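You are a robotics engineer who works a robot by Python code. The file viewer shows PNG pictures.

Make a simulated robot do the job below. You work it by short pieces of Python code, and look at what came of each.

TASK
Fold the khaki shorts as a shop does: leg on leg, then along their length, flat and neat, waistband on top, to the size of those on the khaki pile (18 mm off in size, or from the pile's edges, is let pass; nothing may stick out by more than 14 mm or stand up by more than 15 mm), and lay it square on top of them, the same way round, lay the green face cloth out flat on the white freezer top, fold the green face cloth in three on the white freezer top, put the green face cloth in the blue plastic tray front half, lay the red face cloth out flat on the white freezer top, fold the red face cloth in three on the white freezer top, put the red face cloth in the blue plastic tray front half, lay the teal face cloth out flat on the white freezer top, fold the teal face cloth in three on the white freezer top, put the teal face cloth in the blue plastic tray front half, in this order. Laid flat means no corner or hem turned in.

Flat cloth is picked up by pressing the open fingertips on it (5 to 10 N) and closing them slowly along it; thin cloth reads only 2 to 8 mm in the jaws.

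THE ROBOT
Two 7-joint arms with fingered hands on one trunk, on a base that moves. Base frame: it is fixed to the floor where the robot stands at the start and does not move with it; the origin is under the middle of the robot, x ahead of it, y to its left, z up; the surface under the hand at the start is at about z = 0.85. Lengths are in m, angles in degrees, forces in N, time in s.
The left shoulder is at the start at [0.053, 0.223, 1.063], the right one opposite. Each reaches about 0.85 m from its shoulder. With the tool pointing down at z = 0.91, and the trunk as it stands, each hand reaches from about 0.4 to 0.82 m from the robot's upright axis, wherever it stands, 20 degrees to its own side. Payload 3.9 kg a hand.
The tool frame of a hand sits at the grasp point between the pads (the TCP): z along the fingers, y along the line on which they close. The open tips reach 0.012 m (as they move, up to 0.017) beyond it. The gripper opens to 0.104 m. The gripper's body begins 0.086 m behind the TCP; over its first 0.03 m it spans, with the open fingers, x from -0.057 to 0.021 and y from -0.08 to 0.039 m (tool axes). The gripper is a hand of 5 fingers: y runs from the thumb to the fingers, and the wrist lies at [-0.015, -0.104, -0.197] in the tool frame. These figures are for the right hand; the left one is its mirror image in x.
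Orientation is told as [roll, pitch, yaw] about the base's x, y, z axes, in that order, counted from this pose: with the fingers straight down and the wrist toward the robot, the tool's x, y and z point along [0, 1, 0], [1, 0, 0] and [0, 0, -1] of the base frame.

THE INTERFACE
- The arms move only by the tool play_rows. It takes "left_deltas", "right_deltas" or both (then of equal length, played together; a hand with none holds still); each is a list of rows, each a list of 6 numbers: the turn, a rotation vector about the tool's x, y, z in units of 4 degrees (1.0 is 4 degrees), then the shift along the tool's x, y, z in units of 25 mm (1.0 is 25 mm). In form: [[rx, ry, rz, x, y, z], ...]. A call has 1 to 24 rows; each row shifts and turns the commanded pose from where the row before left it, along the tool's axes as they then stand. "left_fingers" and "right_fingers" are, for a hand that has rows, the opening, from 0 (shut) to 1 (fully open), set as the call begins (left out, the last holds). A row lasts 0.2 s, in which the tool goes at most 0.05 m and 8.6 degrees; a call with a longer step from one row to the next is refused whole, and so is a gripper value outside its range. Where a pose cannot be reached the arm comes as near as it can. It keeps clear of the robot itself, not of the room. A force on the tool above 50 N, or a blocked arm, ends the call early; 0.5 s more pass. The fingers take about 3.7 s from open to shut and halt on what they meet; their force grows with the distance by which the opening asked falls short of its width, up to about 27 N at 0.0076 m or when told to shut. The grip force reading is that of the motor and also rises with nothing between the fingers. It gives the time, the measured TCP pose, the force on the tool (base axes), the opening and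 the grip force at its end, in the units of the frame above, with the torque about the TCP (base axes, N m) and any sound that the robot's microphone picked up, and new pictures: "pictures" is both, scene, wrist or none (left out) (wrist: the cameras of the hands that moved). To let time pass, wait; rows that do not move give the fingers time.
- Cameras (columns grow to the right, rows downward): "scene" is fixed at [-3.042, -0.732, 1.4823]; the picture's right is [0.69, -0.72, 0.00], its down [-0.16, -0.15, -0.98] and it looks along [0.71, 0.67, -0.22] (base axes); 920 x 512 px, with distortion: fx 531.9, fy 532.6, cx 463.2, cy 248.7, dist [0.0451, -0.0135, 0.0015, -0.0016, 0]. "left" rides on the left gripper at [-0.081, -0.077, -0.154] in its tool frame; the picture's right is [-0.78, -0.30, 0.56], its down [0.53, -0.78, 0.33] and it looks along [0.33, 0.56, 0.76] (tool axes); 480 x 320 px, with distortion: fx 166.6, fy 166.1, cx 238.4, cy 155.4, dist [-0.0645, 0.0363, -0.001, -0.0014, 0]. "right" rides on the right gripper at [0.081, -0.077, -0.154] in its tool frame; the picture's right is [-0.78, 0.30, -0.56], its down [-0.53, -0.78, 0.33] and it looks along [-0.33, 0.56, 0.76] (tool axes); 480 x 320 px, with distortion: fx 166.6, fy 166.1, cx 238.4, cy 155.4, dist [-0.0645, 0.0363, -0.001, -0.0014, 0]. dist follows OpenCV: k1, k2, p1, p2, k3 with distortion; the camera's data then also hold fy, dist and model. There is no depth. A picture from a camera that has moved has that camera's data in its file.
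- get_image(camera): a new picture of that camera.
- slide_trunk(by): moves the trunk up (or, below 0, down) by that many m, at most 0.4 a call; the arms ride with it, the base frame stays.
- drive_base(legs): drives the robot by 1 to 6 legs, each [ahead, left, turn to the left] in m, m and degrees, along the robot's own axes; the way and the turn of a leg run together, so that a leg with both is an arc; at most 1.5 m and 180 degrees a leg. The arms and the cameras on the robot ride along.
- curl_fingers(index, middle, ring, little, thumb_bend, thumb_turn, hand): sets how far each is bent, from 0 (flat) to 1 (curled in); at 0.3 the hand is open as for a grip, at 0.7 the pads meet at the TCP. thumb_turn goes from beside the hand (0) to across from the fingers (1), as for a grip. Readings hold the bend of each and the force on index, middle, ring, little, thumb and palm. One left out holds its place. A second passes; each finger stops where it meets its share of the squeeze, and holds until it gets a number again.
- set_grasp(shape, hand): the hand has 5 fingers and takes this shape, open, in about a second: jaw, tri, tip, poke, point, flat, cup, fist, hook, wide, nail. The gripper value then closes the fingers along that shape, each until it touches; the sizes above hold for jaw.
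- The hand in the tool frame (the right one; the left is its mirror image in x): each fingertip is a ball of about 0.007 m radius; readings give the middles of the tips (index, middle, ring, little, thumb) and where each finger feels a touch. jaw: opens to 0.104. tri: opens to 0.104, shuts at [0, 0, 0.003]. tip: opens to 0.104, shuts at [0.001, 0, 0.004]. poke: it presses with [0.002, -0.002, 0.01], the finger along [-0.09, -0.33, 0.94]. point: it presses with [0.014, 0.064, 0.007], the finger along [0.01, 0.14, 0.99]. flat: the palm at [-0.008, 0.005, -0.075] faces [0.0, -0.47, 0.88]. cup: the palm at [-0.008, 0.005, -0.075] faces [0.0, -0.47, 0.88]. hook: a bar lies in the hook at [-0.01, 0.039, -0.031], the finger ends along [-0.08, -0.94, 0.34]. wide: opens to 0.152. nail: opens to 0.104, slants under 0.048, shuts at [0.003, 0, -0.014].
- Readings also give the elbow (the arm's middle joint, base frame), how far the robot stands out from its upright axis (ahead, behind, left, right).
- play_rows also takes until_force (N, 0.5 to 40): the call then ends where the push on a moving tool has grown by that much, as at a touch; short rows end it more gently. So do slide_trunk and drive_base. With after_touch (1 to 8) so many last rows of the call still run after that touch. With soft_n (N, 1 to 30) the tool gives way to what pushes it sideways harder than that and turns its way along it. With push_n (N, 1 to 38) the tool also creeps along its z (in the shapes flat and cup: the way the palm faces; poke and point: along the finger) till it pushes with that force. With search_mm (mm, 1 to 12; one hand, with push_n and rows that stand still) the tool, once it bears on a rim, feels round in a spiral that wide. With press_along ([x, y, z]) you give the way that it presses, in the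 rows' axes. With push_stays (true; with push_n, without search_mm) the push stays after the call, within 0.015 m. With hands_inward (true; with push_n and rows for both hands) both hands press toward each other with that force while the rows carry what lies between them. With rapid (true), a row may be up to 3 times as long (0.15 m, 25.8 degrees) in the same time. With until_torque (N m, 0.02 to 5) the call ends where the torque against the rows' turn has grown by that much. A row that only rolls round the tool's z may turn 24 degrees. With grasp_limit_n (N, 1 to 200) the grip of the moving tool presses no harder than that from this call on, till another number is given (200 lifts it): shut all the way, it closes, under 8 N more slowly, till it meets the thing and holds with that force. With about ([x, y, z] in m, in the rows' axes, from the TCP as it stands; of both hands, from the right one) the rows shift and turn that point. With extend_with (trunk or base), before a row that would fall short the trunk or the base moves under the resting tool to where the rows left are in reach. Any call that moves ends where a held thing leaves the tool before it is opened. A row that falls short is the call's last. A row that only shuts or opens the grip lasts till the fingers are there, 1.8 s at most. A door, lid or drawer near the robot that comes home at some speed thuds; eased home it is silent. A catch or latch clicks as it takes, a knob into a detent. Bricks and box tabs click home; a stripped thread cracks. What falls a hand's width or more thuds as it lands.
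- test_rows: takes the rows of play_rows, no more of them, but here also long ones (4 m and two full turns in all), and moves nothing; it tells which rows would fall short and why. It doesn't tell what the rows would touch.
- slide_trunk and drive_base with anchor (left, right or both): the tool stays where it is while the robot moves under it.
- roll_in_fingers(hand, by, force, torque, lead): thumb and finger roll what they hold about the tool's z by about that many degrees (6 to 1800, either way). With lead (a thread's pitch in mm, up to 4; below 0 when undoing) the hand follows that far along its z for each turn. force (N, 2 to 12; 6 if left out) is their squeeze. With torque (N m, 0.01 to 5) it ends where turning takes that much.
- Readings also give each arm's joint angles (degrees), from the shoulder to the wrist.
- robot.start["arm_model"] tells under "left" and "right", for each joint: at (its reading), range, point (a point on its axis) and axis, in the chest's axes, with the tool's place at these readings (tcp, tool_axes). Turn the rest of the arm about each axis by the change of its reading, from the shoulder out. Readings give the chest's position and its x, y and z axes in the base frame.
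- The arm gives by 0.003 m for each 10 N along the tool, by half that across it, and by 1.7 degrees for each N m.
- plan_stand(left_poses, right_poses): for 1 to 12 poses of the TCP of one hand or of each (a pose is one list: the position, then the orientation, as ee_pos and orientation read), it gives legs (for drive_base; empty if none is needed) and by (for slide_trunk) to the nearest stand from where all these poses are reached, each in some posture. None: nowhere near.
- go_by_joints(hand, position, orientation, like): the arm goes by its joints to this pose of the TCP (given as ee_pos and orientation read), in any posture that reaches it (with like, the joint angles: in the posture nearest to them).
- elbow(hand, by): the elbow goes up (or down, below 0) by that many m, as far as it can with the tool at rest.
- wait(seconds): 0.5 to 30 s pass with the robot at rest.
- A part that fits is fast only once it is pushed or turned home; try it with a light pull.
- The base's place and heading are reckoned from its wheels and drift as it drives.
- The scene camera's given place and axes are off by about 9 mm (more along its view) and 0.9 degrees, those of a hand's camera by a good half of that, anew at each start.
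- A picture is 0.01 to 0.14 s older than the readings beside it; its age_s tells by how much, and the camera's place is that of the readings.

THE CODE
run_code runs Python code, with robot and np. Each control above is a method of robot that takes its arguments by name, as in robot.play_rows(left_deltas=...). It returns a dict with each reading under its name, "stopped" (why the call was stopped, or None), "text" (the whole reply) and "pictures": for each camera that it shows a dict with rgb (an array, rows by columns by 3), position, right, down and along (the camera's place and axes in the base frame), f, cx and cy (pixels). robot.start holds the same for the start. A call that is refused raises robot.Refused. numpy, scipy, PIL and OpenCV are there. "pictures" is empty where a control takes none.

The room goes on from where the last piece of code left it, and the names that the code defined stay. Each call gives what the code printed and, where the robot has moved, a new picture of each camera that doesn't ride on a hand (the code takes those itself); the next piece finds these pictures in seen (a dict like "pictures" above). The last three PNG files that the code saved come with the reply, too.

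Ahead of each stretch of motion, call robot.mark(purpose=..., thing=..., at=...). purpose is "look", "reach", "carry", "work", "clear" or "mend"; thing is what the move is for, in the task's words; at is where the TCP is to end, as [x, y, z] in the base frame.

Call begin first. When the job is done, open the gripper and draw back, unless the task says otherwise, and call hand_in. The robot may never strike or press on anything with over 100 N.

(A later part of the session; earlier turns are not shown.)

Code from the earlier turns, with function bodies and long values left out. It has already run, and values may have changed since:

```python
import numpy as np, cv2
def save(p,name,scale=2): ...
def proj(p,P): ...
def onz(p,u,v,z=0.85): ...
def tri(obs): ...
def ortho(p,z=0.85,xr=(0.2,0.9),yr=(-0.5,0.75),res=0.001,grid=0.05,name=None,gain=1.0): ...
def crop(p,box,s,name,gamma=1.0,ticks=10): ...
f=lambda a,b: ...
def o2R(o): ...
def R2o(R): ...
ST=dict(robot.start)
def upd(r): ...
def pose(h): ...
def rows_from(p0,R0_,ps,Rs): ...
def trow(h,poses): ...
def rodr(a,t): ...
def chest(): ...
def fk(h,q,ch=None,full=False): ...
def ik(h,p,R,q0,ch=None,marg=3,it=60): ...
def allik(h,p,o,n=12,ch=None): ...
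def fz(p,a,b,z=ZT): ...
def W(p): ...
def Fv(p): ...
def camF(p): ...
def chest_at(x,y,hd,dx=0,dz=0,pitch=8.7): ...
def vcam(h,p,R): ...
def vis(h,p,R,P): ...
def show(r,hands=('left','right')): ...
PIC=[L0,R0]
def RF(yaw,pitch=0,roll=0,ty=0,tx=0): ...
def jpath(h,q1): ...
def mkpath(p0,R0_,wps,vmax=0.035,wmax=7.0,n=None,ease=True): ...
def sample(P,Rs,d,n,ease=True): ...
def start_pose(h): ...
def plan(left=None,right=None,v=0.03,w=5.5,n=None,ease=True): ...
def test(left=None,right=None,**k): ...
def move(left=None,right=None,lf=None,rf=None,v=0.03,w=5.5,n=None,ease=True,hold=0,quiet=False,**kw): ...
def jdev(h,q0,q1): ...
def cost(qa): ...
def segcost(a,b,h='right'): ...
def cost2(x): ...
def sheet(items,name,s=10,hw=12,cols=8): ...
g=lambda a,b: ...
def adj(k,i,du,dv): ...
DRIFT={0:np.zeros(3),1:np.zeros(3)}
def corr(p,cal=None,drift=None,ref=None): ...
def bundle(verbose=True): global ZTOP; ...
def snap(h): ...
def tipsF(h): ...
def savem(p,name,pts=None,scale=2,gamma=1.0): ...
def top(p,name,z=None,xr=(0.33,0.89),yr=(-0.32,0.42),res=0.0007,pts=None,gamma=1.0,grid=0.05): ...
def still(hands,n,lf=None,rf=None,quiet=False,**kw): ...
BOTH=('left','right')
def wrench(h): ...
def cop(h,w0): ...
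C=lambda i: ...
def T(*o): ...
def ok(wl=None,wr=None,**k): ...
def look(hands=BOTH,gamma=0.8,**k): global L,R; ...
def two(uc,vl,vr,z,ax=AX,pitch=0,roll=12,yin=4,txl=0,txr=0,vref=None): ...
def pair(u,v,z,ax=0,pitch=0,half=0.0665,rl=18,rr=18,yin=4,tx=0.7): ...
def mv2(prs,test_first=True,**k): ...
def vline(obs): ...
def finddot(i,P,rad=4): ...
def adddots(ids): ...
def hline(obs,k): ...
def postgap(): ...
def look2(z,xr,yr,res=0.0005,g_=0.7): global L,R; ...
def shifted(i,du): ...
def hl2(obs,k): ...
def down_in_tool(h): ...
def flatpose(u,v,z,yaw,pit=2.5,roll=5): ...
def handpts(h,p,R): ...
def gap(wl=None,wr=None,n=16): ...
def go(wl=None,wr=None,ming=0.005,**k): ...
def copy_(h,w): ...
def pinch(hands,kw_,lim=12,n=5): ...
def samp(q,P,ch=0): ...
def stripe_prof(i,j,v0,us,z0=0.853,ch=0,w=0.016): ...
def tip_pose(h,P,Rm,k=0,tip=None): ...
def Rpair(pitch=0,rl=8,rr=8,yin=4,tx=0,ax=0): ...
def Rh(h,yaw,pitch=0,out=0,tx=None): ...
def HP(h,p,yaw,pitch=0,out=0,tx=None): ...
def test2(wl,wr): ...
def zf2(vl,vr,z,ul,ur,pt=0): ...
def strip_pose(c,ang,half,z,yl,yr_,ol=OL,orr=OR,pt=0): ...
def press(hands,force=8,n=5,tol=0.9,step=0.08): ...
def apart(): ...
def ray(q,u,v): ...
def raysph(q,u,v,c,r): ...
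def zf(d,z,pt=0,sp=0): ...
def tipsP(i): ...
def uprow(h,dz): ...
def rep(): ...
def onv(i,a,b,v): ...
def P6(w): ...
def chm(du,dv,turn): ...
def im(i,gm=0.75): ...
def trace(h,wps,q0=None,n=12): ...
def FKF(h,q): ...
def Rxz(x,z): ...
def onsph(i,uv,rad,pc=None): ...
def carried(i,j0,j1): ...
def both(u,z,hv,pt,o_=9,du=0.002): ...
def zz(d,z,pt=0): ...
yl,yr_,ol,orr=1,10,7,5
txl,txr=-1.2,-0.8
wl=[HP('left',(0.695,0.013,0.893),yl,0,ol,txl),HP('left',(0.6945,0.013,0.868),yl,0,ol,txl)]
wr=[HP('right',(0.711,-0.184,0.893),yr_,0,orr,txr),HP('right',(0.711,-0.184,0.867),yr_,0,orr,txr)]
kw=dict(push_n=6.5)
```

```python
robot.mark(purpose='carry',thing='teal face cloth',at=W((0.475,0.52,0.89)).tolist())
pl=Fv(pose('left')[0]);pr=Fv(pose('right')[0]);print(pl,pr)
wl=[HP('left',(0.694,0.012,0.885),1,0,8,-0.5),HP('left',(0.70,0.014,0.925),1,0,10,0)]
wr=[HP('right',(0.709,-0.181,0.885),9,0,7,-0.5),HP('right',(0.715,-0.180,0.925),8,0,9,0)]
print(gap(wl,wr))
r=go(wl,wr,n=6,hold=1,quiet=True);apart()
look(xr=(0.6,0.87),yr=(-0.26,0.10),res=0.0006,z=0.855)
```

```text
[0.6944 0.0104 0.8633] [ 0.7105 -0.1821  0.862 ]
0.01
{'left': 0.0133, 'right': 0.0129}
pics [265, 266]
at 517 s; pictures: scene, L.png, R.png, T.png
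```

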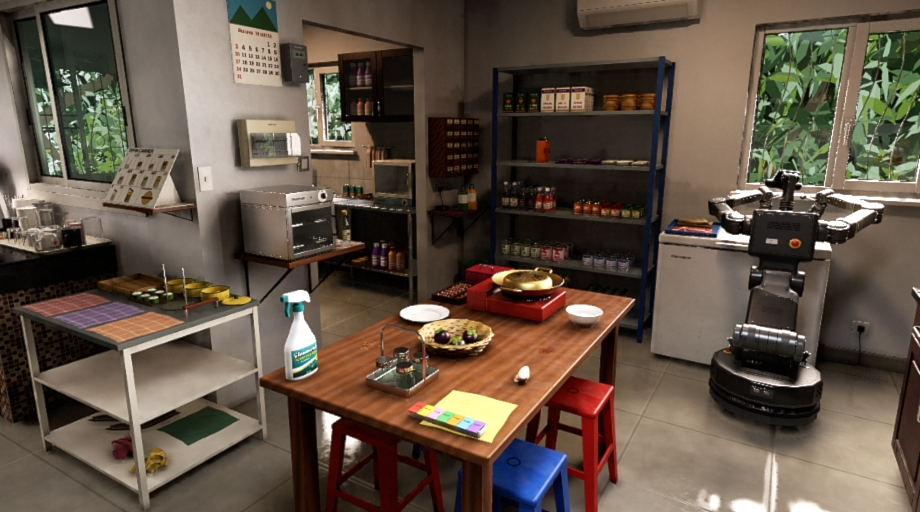

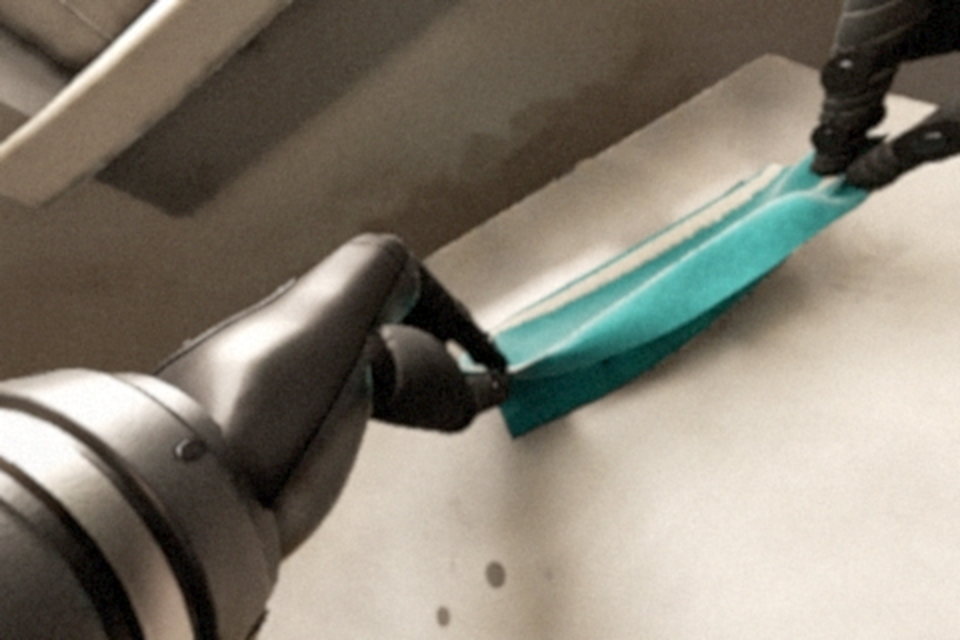

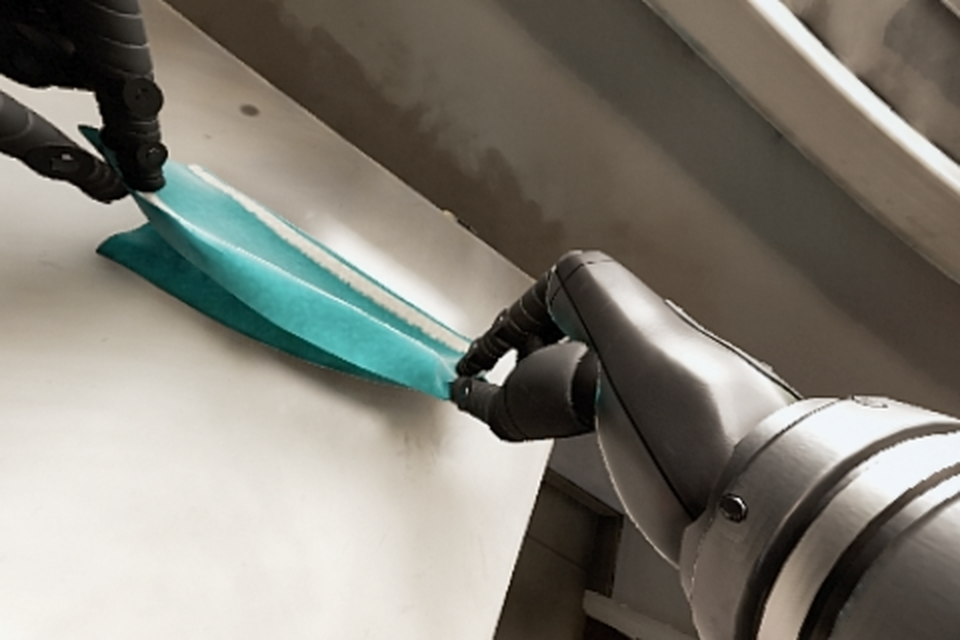

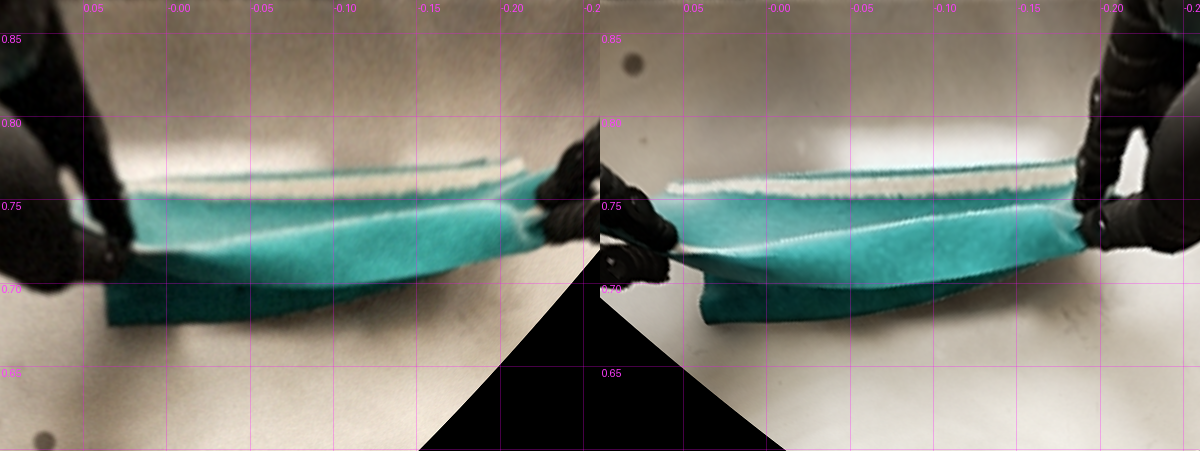

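```python
robot.mark(purpose='mend',thing='teal face cloth',at=W((0.711,0.011,0.862)).tolist())
wl=[HP('left',(0.694,0.012,0.89),1,0,9,0),HP('left',(0.692,0.011,0.870),1,0,8,0)]
wr=[HP('right',(0.710,-0.182,0.89),8,0,9,0),HP('right',(0.709,-0.183,0.868),8,0,9,0)]
r=go(wl,wr,n=6,quiet=True)
r=go([HP('left',(0.703,0.011,0.874),1,0,8),HP('left',(0.712,0.011,0.872),2,0,8)],None,n=5,hold=1,lf=0.34,quiet=True)
print(np.round(tipsF('left')[[0,4]],4))
look(xr=(0.6,0.87),yr=(-0.26,0.10),res=0.0006,z=0.855)
```

```text
[[0.7368 0.0106 0.8672]
 [0.6869 0.0102 0.868 ]]
pics [267, 268]
at 520 s; pictures: scene, L.png, R.png, T.png
```

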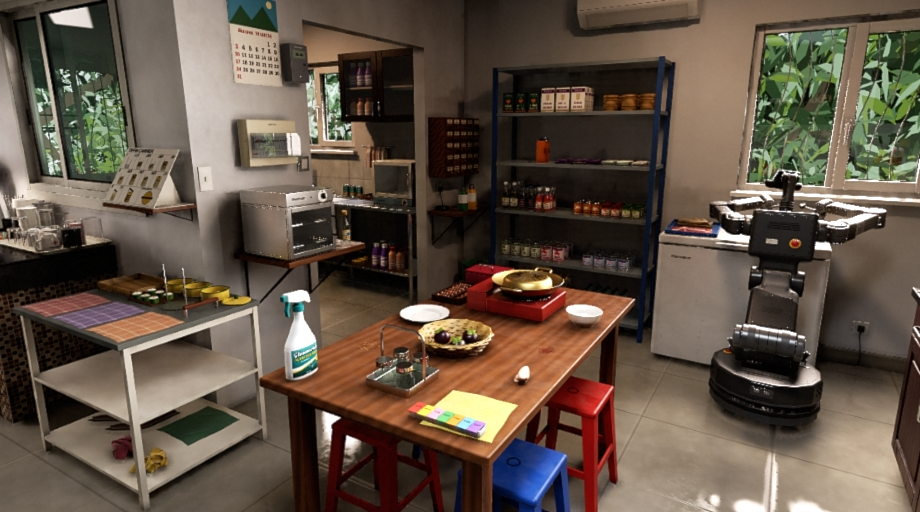

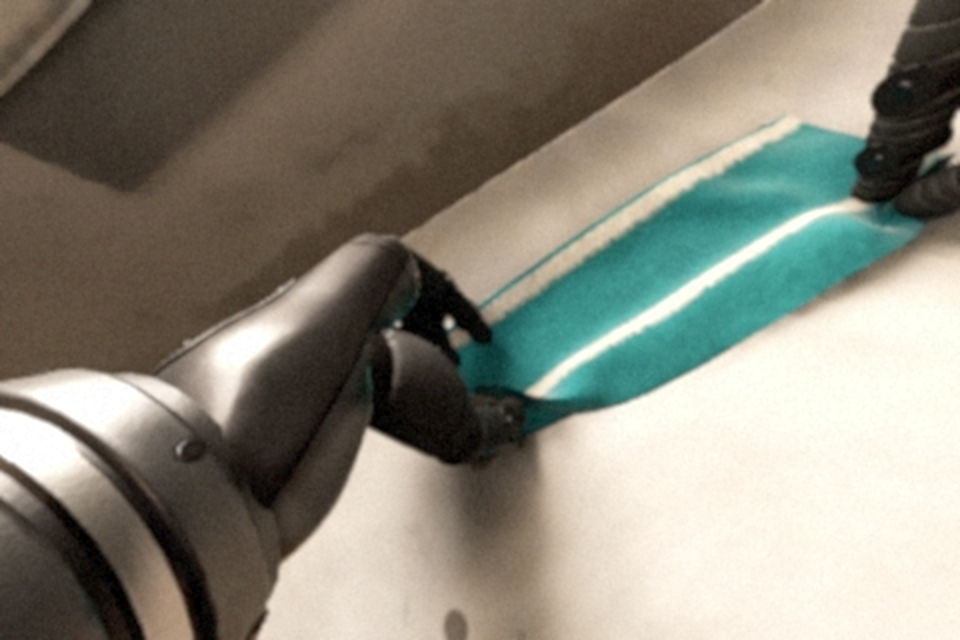

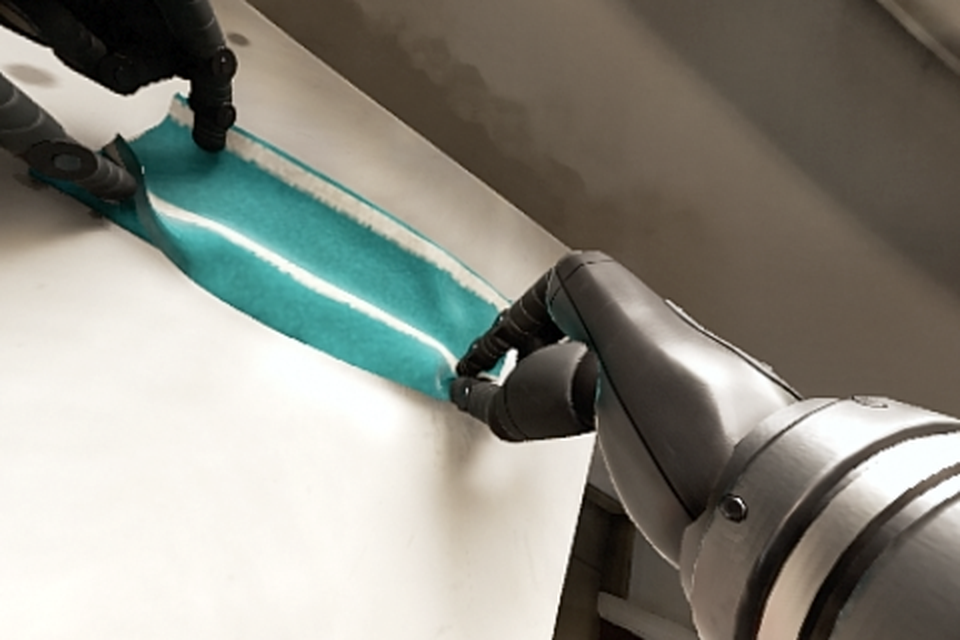

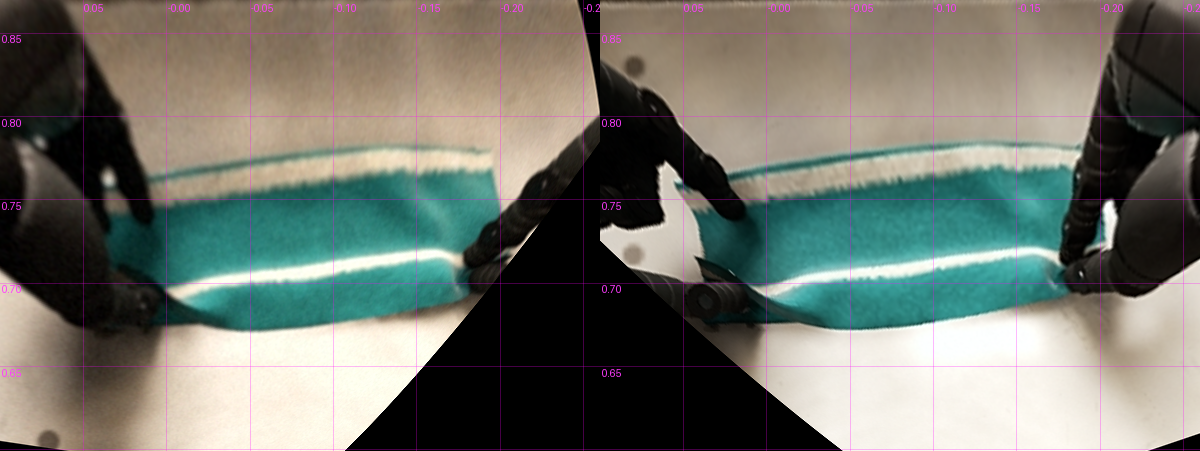

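```python
r=go([HP('left',(0.711,0.011,0.866),2,0,8)],None,n=2,quiet=True)
kw=press(('left',),9,tol=0.6)
print(np.round(tipsF('left')[[0,4]],4))
```

```text
{'left': ([0.8, 9.7], 25.0, 0.8628)}
[[0.7357 0.0104 0.8589]
 [0.6857 0.0099 0.8597]]
at 522 s; pictures: scene
```

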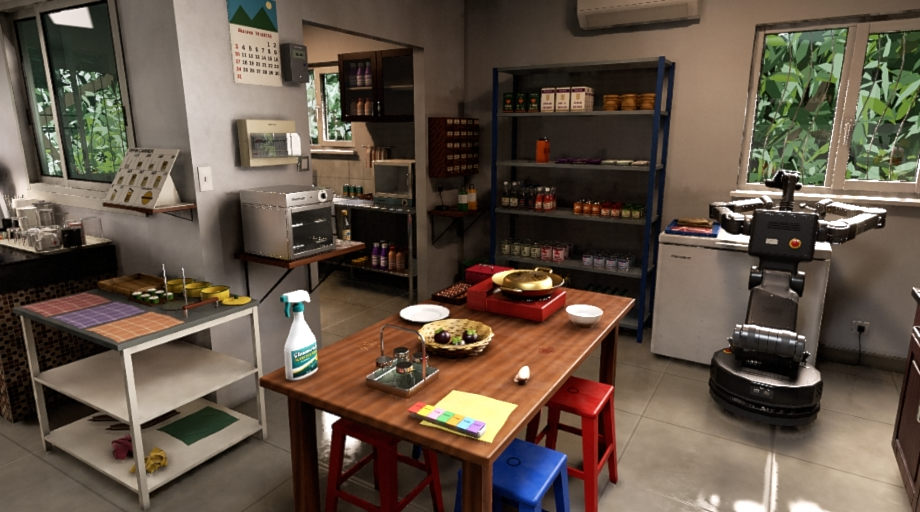

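```python
r=still(('left',),10,lf=0,grasp_limit_n=7.8,quiet=True,**kw)
r=still(('left',),1,lf=0,grasp_limit_n=12,quiet=True)
apart();print(np.round(tipsF('left')[[0,4]],4))
look(xr=(0.6,0.87),yr=(-0.26,0.10),res=0.0006,z=0.855)
```

```text
{'left': 0.017, 'right': 0.0129}
[[0.72   0.0094 0.86  ]
 [0.703  0.0089 0.8605]]
pics [269, 270]
at 526 s; pictures: scene, L.png, R.png, T.png
```

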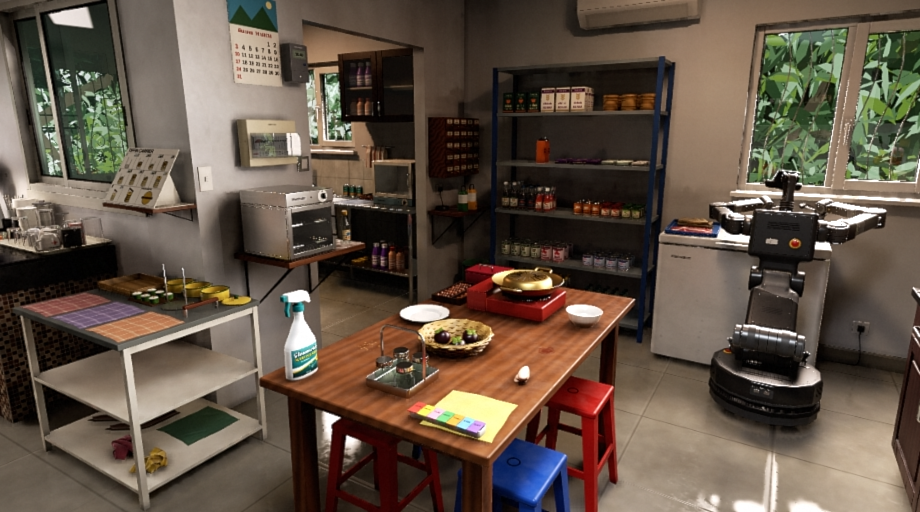

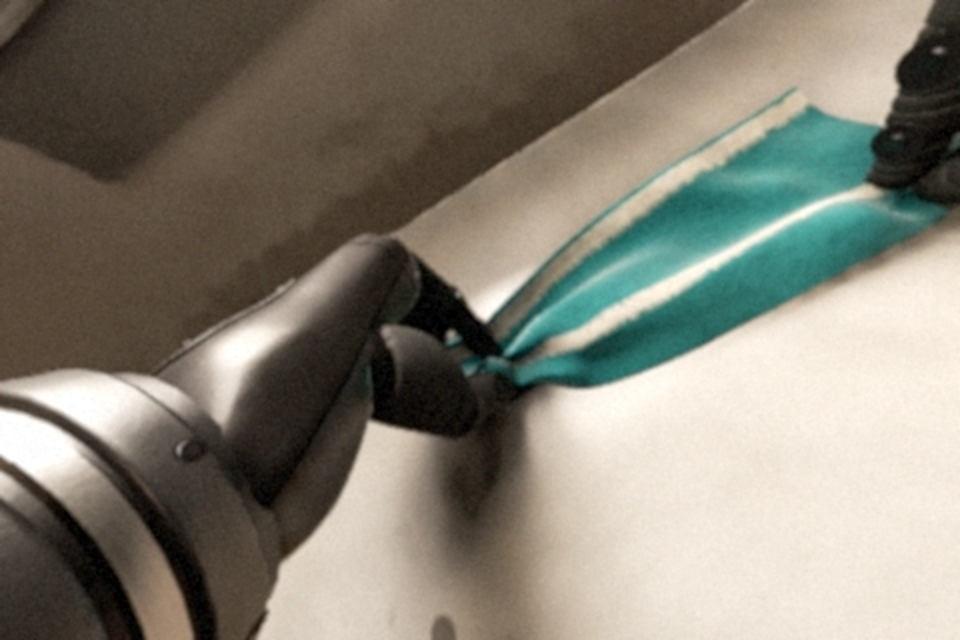

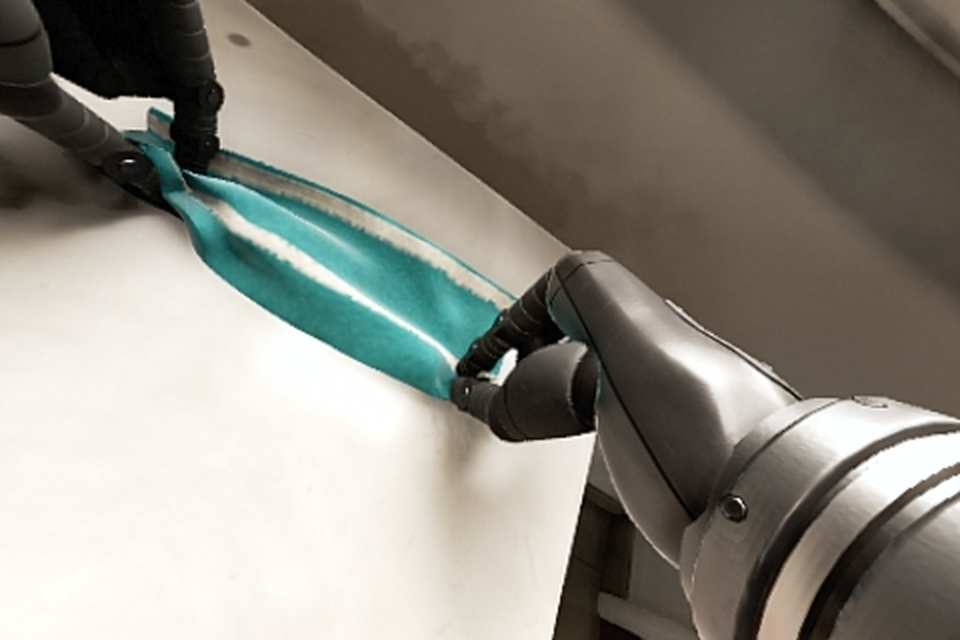

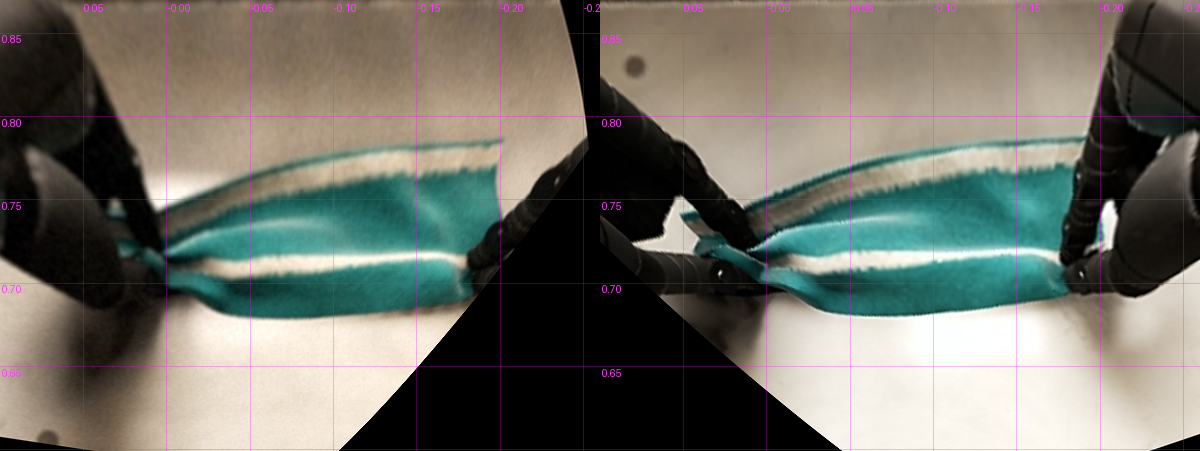

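```python
robot.mark(purpose='carry',thing='teal face cloth',at=W((0.49,0.52,0.89)).tolist())
wl=[HP('left',(0.711,0.011,0.89),2,0,9),HP('left',(0.68,0.02,0.945),2,0,10),HP('left',(0.60,0.04,0.985),3,0,11)]
wr=[HP('right',(0.709,-0.182,0.892),8,0,9),HP('right',(0.678,-0.173,0.945),8,0,10),HP('right',(0.598,-0.153,0.985),8,0,11)]
print(gap(wl,wr))
r=go(wl[:2],wr[:2],n=7,hold=1,quiet=True);apart()
look(xr=(0.55,0.87),yr=(-0.26,0.10),res=0.0006,z=0.855)
```

```text
0.02
{'left': 0.0161, 'right': 0.0129}
pics [271, 272]
at 528 s; pictures: scene, L.png, R.png, T.png
```

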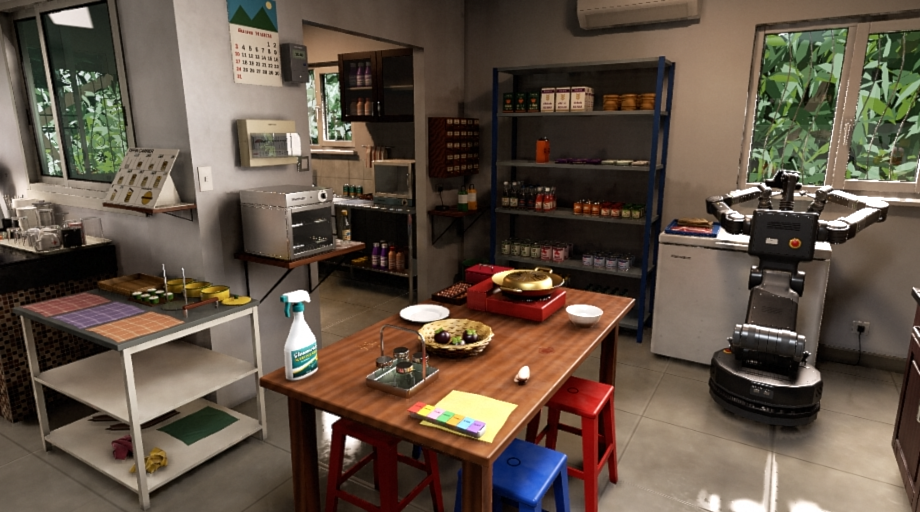

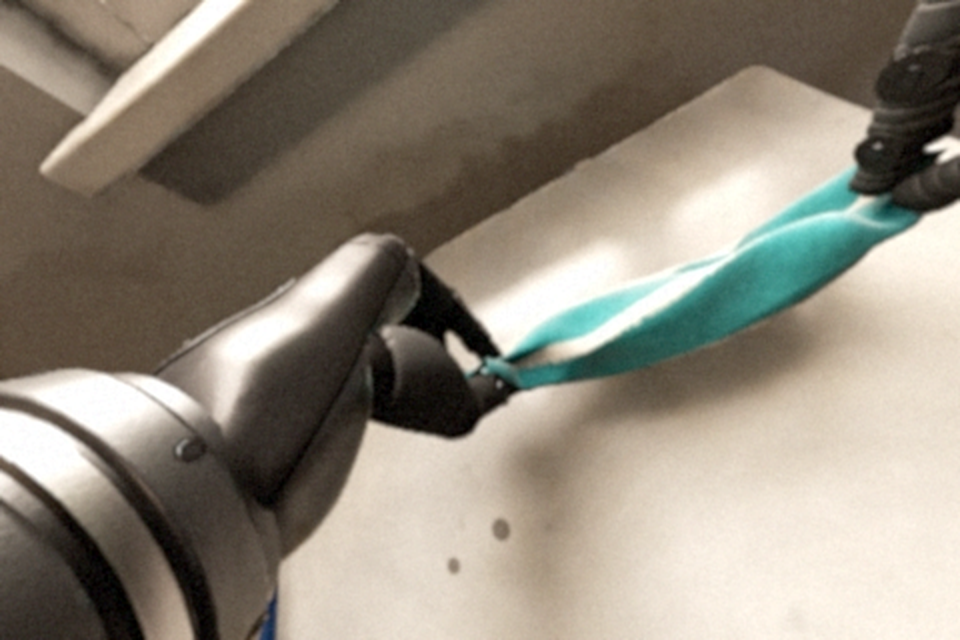

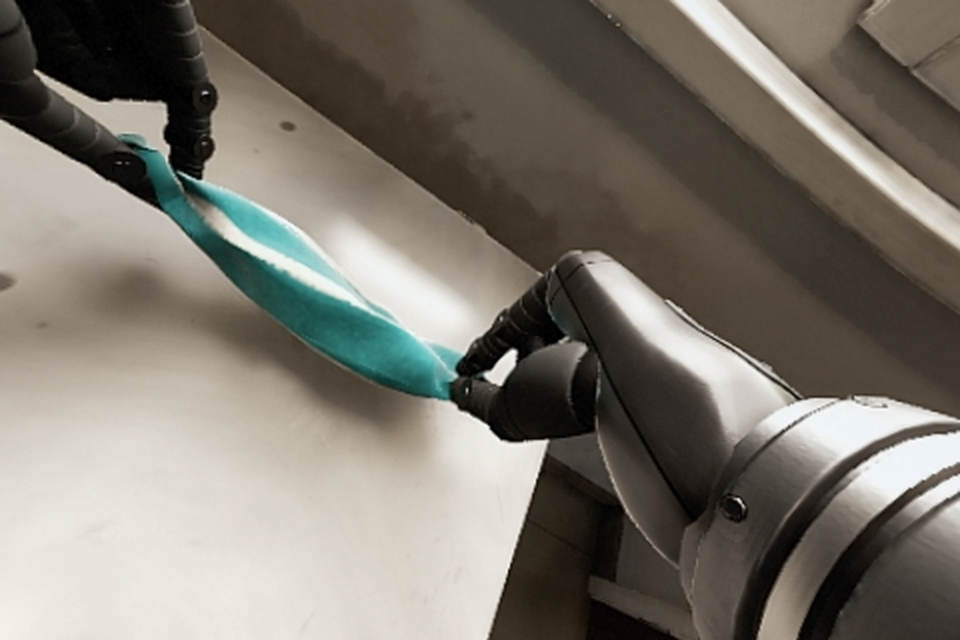

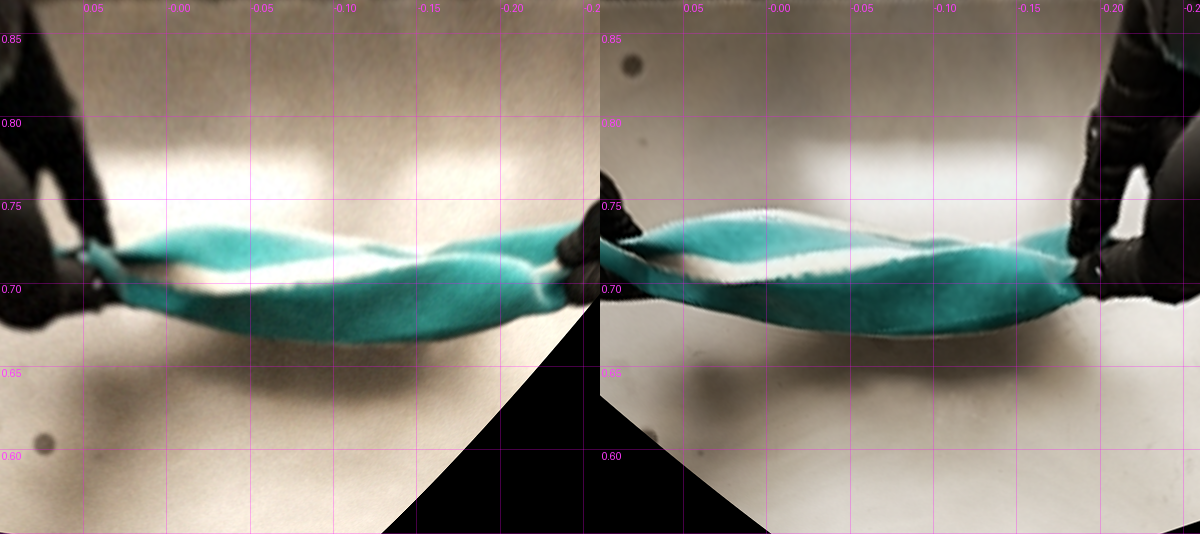

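```python
r=go([HP('left',(0.60,0.045,0.985),3,0,11)],[HP('right',(0.60,-0.149,0.985),8,0,11)],n=6,quiet=True)
r=upd(robot.drive_base(legs=[[0,0.2,0]]));print(r['stopped'],ST['robot x, y, heading'])
STAND=5;DRIFT[5]=DRIFT[4].copy()
print(Fv(pose('left')[0]),Fv(pose('right')[0]));apart()
wl=[HP('left',(0.565,0.39,0.985),4,0,11),HP('left',(0.545,0.526,0.968),5,0,11)]
wr=[HP('right',(0.575,0.196,0.985),9,0,11),HP('right',(0.567,0.333,0.968),9,0,11)]
print(gap(wl,wr))
r=go(wl,wr,n=12,hold=1);apart();postgap()
look(xr=(0.36,0.70),yr=(0.24,0.64),res=0.0007,z=0.866)
```

```text
None [0.0032, 0.1456, 12.5]
[0.5995 0.2489 0.9846] [0.5998 0.0544 0.9855]
{'left': 0.0161, 'right': 0.0129}
0.031
t 535.6 stopped None
left F [0.5449 0.5256 0.9682] oF [-10.9   0.4   5.1] force [0.2, -0.1, 0.0] open 0.0067 grip 11.4 ff [0.1, 0.0, 0.0, 0.0, 0.0, 0.0] q [117.9, 78.0, -71.6, 104.7, 88.7, -83.2, 36.1] elb [0.048, 0.706, 1.012]
right F [0.5667 0.3326 0.9681] oF [11.2  0.4  9.3] force [0.3, 0.2, -0.5] open 0.0 grip 12.1 ff [0.0, 0.0, 0.0, 0.0, 0.0, 0.0] q [130.1, -5.0, -88.5, 75.3, -98.4, 75.4, -100.7] elb [0.409, 0.055, 1.124]
   left joints allow a turn about the tool's z of : [110.0, -130.0]
   right joints allow a turn about the tool's z of : [30.0, -50.0]
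{'left': 0.0161, 'right': 0.0129}
post gap 0.19972850739779377 [0.2  0.68 1.01] [0.44 0.57 1.16]
pics [273, 274]
at 536 s; pictures: scene, L.png, R.png, T.png
```

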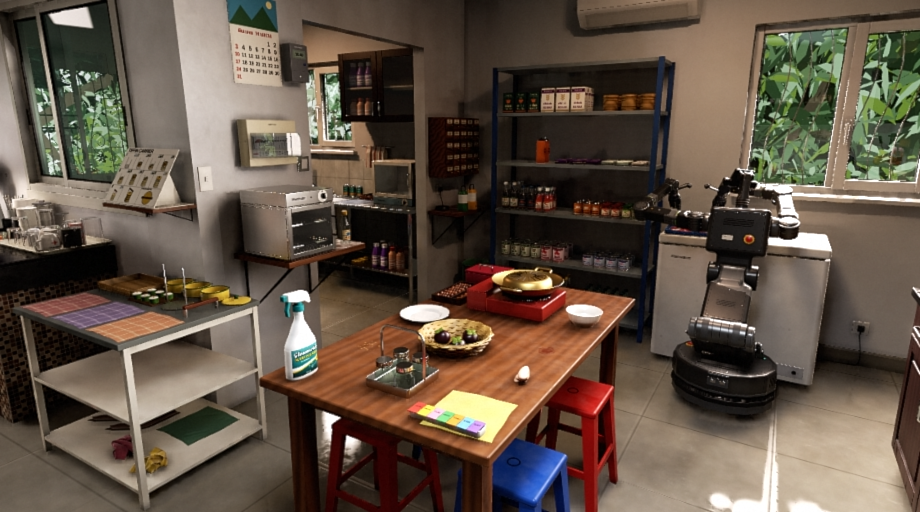

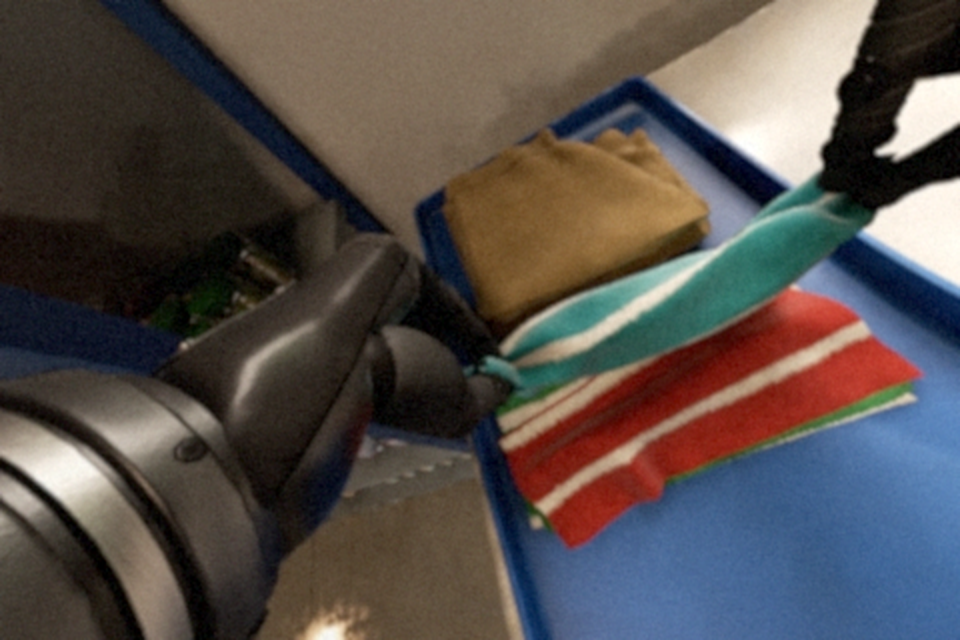

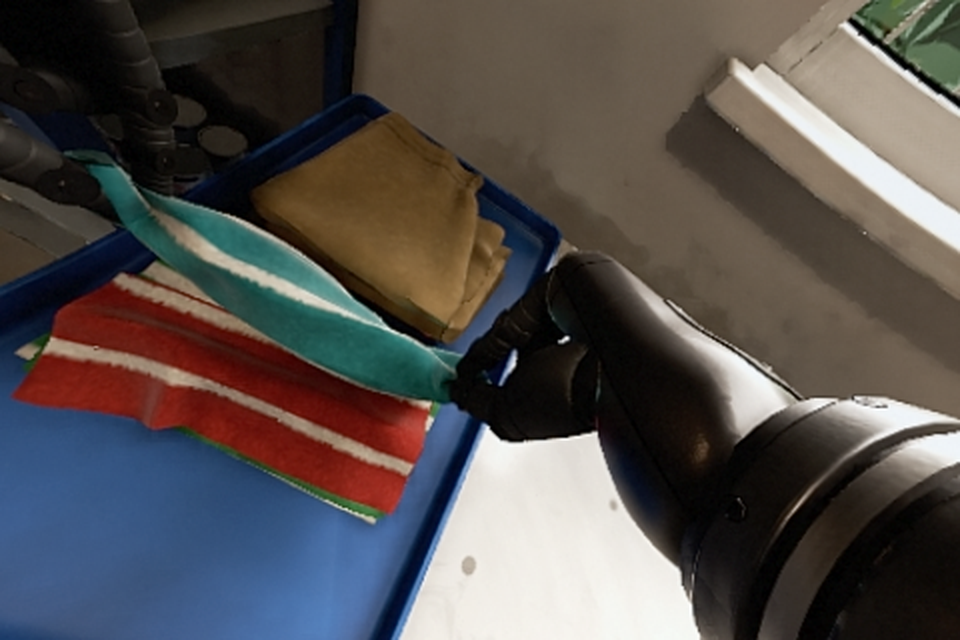

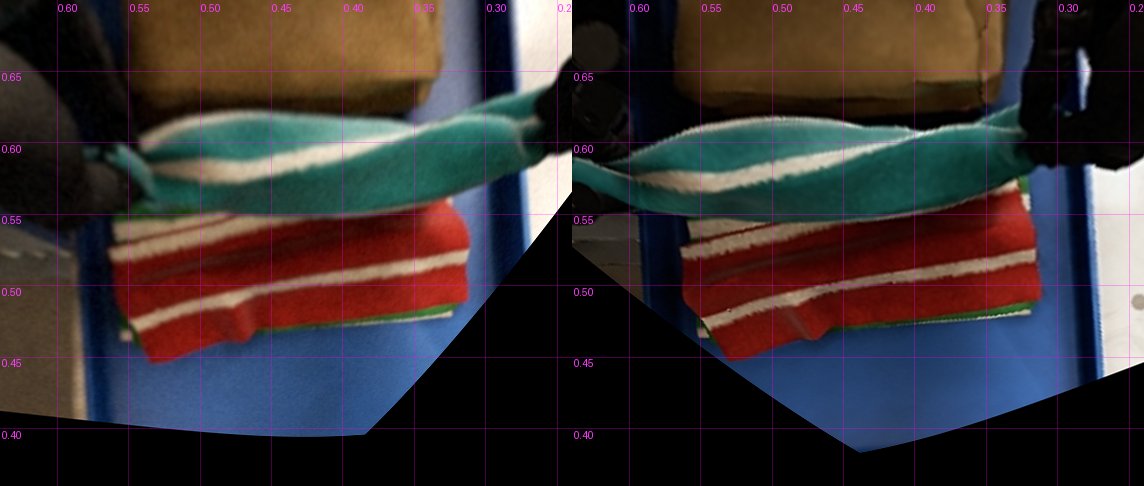

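```python
wl=[HP('left',(0.549,0.529,0.935),5,0,11),HP('left',(0.535,0.528,0.905),6,-3,11),HP('left',(0.503,0.526,0.893),6,-7,11)]
wr=[HP('right',(0.572,0.336,0.938),9,0,11),HP('right',(0.538,0.334,0.910),9,-4,11),HP('right',(0.500,0.332,0.891),9,-10,11)]
print(gap(wl,wr))
r=go(wl,wr,n=11,hold=1);apart()
look(xr=(0.38,0.66),yr=(0.26,0.62),res=0.0006,z=0.872)
```

```text
0.028
t 538.4 stopped None
left F [0.5029 0.5259 0.8928] oF [-11.1   7.2   5.8] force [0.4, -0.1, 0.2] open 0.0067 grip 11.8 ff [0.0, 0.1, 0.1, 0.1, 0.1, 0.0] q [109.8, 85.8, -73.7, 113.4, 89.6, -79.0, 38.3] elb [0.006, 0.706, 0.995]
right F [0.4998 0.3322 0.8905] oF [10.8 10.6  8.7] force [0.6, 0.4, -0.2] open 0.0 grip 11.9 ff [0.1, 0.0, 0.0, 0.0, 0.1, 0.0] q [124.7, -4.9, -90.4, 85.7, -96.1, 77.2, -90.5] elb [0.42, 0.057, 1.095]
   left joints allow a turn about the tool's z of : [120.0, -140.0]
   right joints allow a turn about the tool's z of : [40.0, -60.0]
{'left': 0.0161, 'right': 0.0129}
pics [275, 276]
at 539 s; pictures: scene, L.png, R.png, T.png
```

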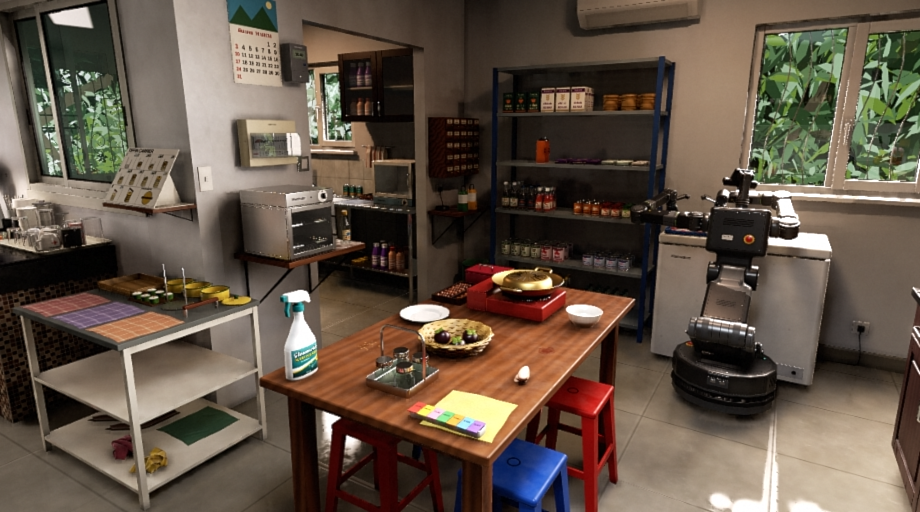

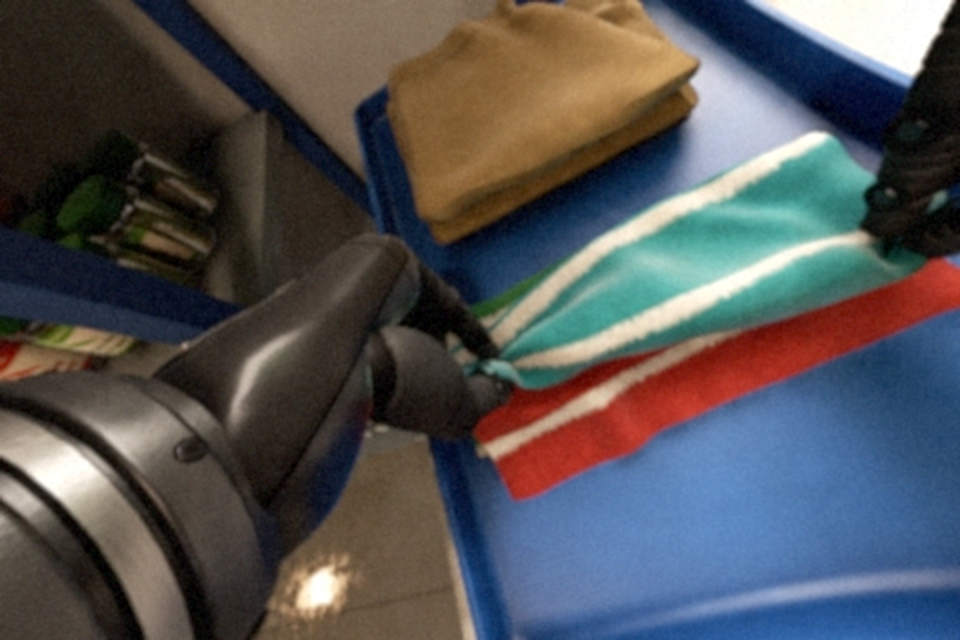

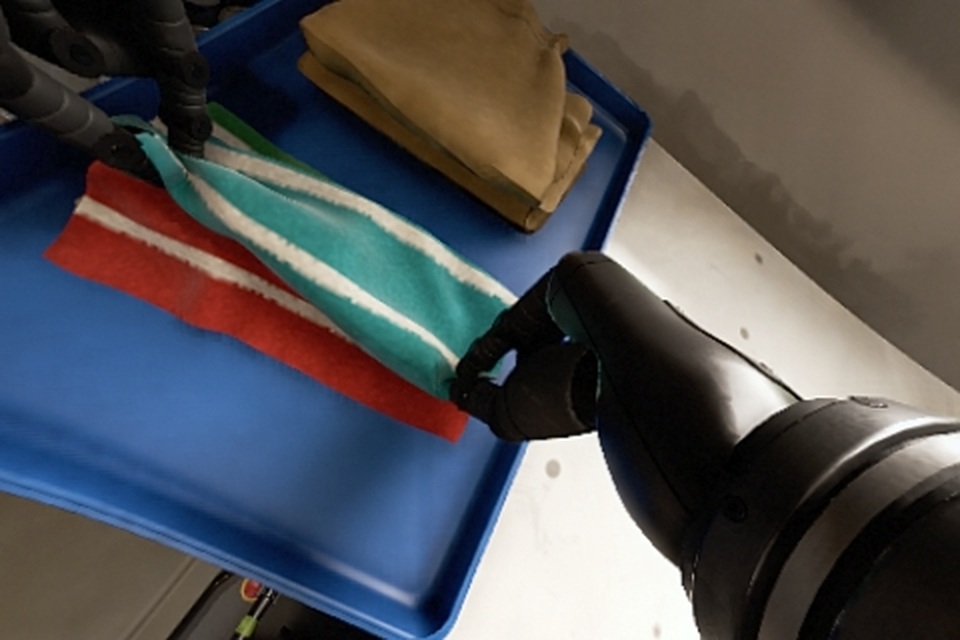

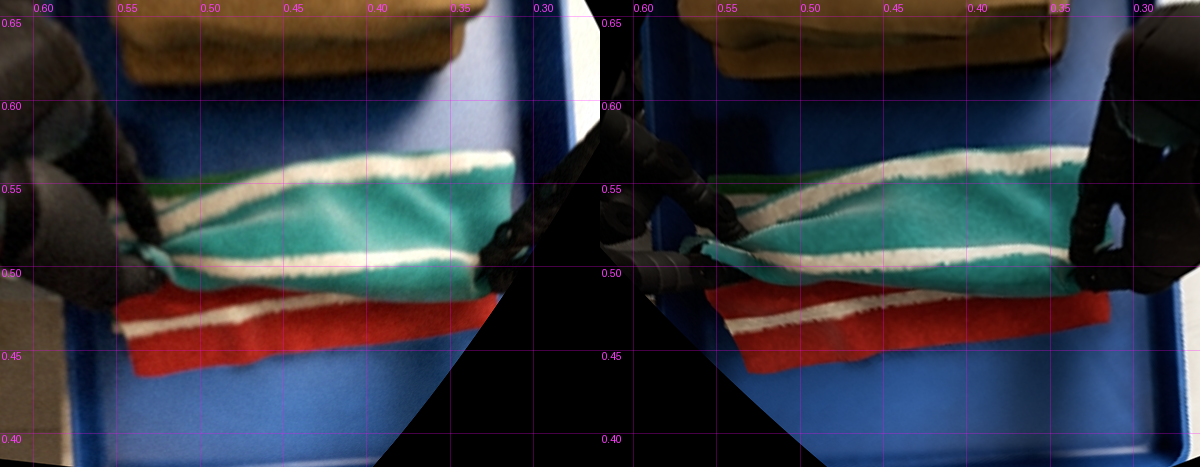

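```python
robot.mark(purpose='clear',thing='teal face cloth',at=W((0.503,0.526,0.893)).tolist())
r=still(BOTH,4,lf=0.55,rf=0.35,quiet=True);apart()
look(xr=(0.38,0.66),yr=(0.26,0.62),res=0.0006,z=0.872)
```

```text
{'left': 0.0726, 'right': 0.0515}
pics [277, 278]
at 540 s; pictures: scene, L.png, R.png, T.png
```

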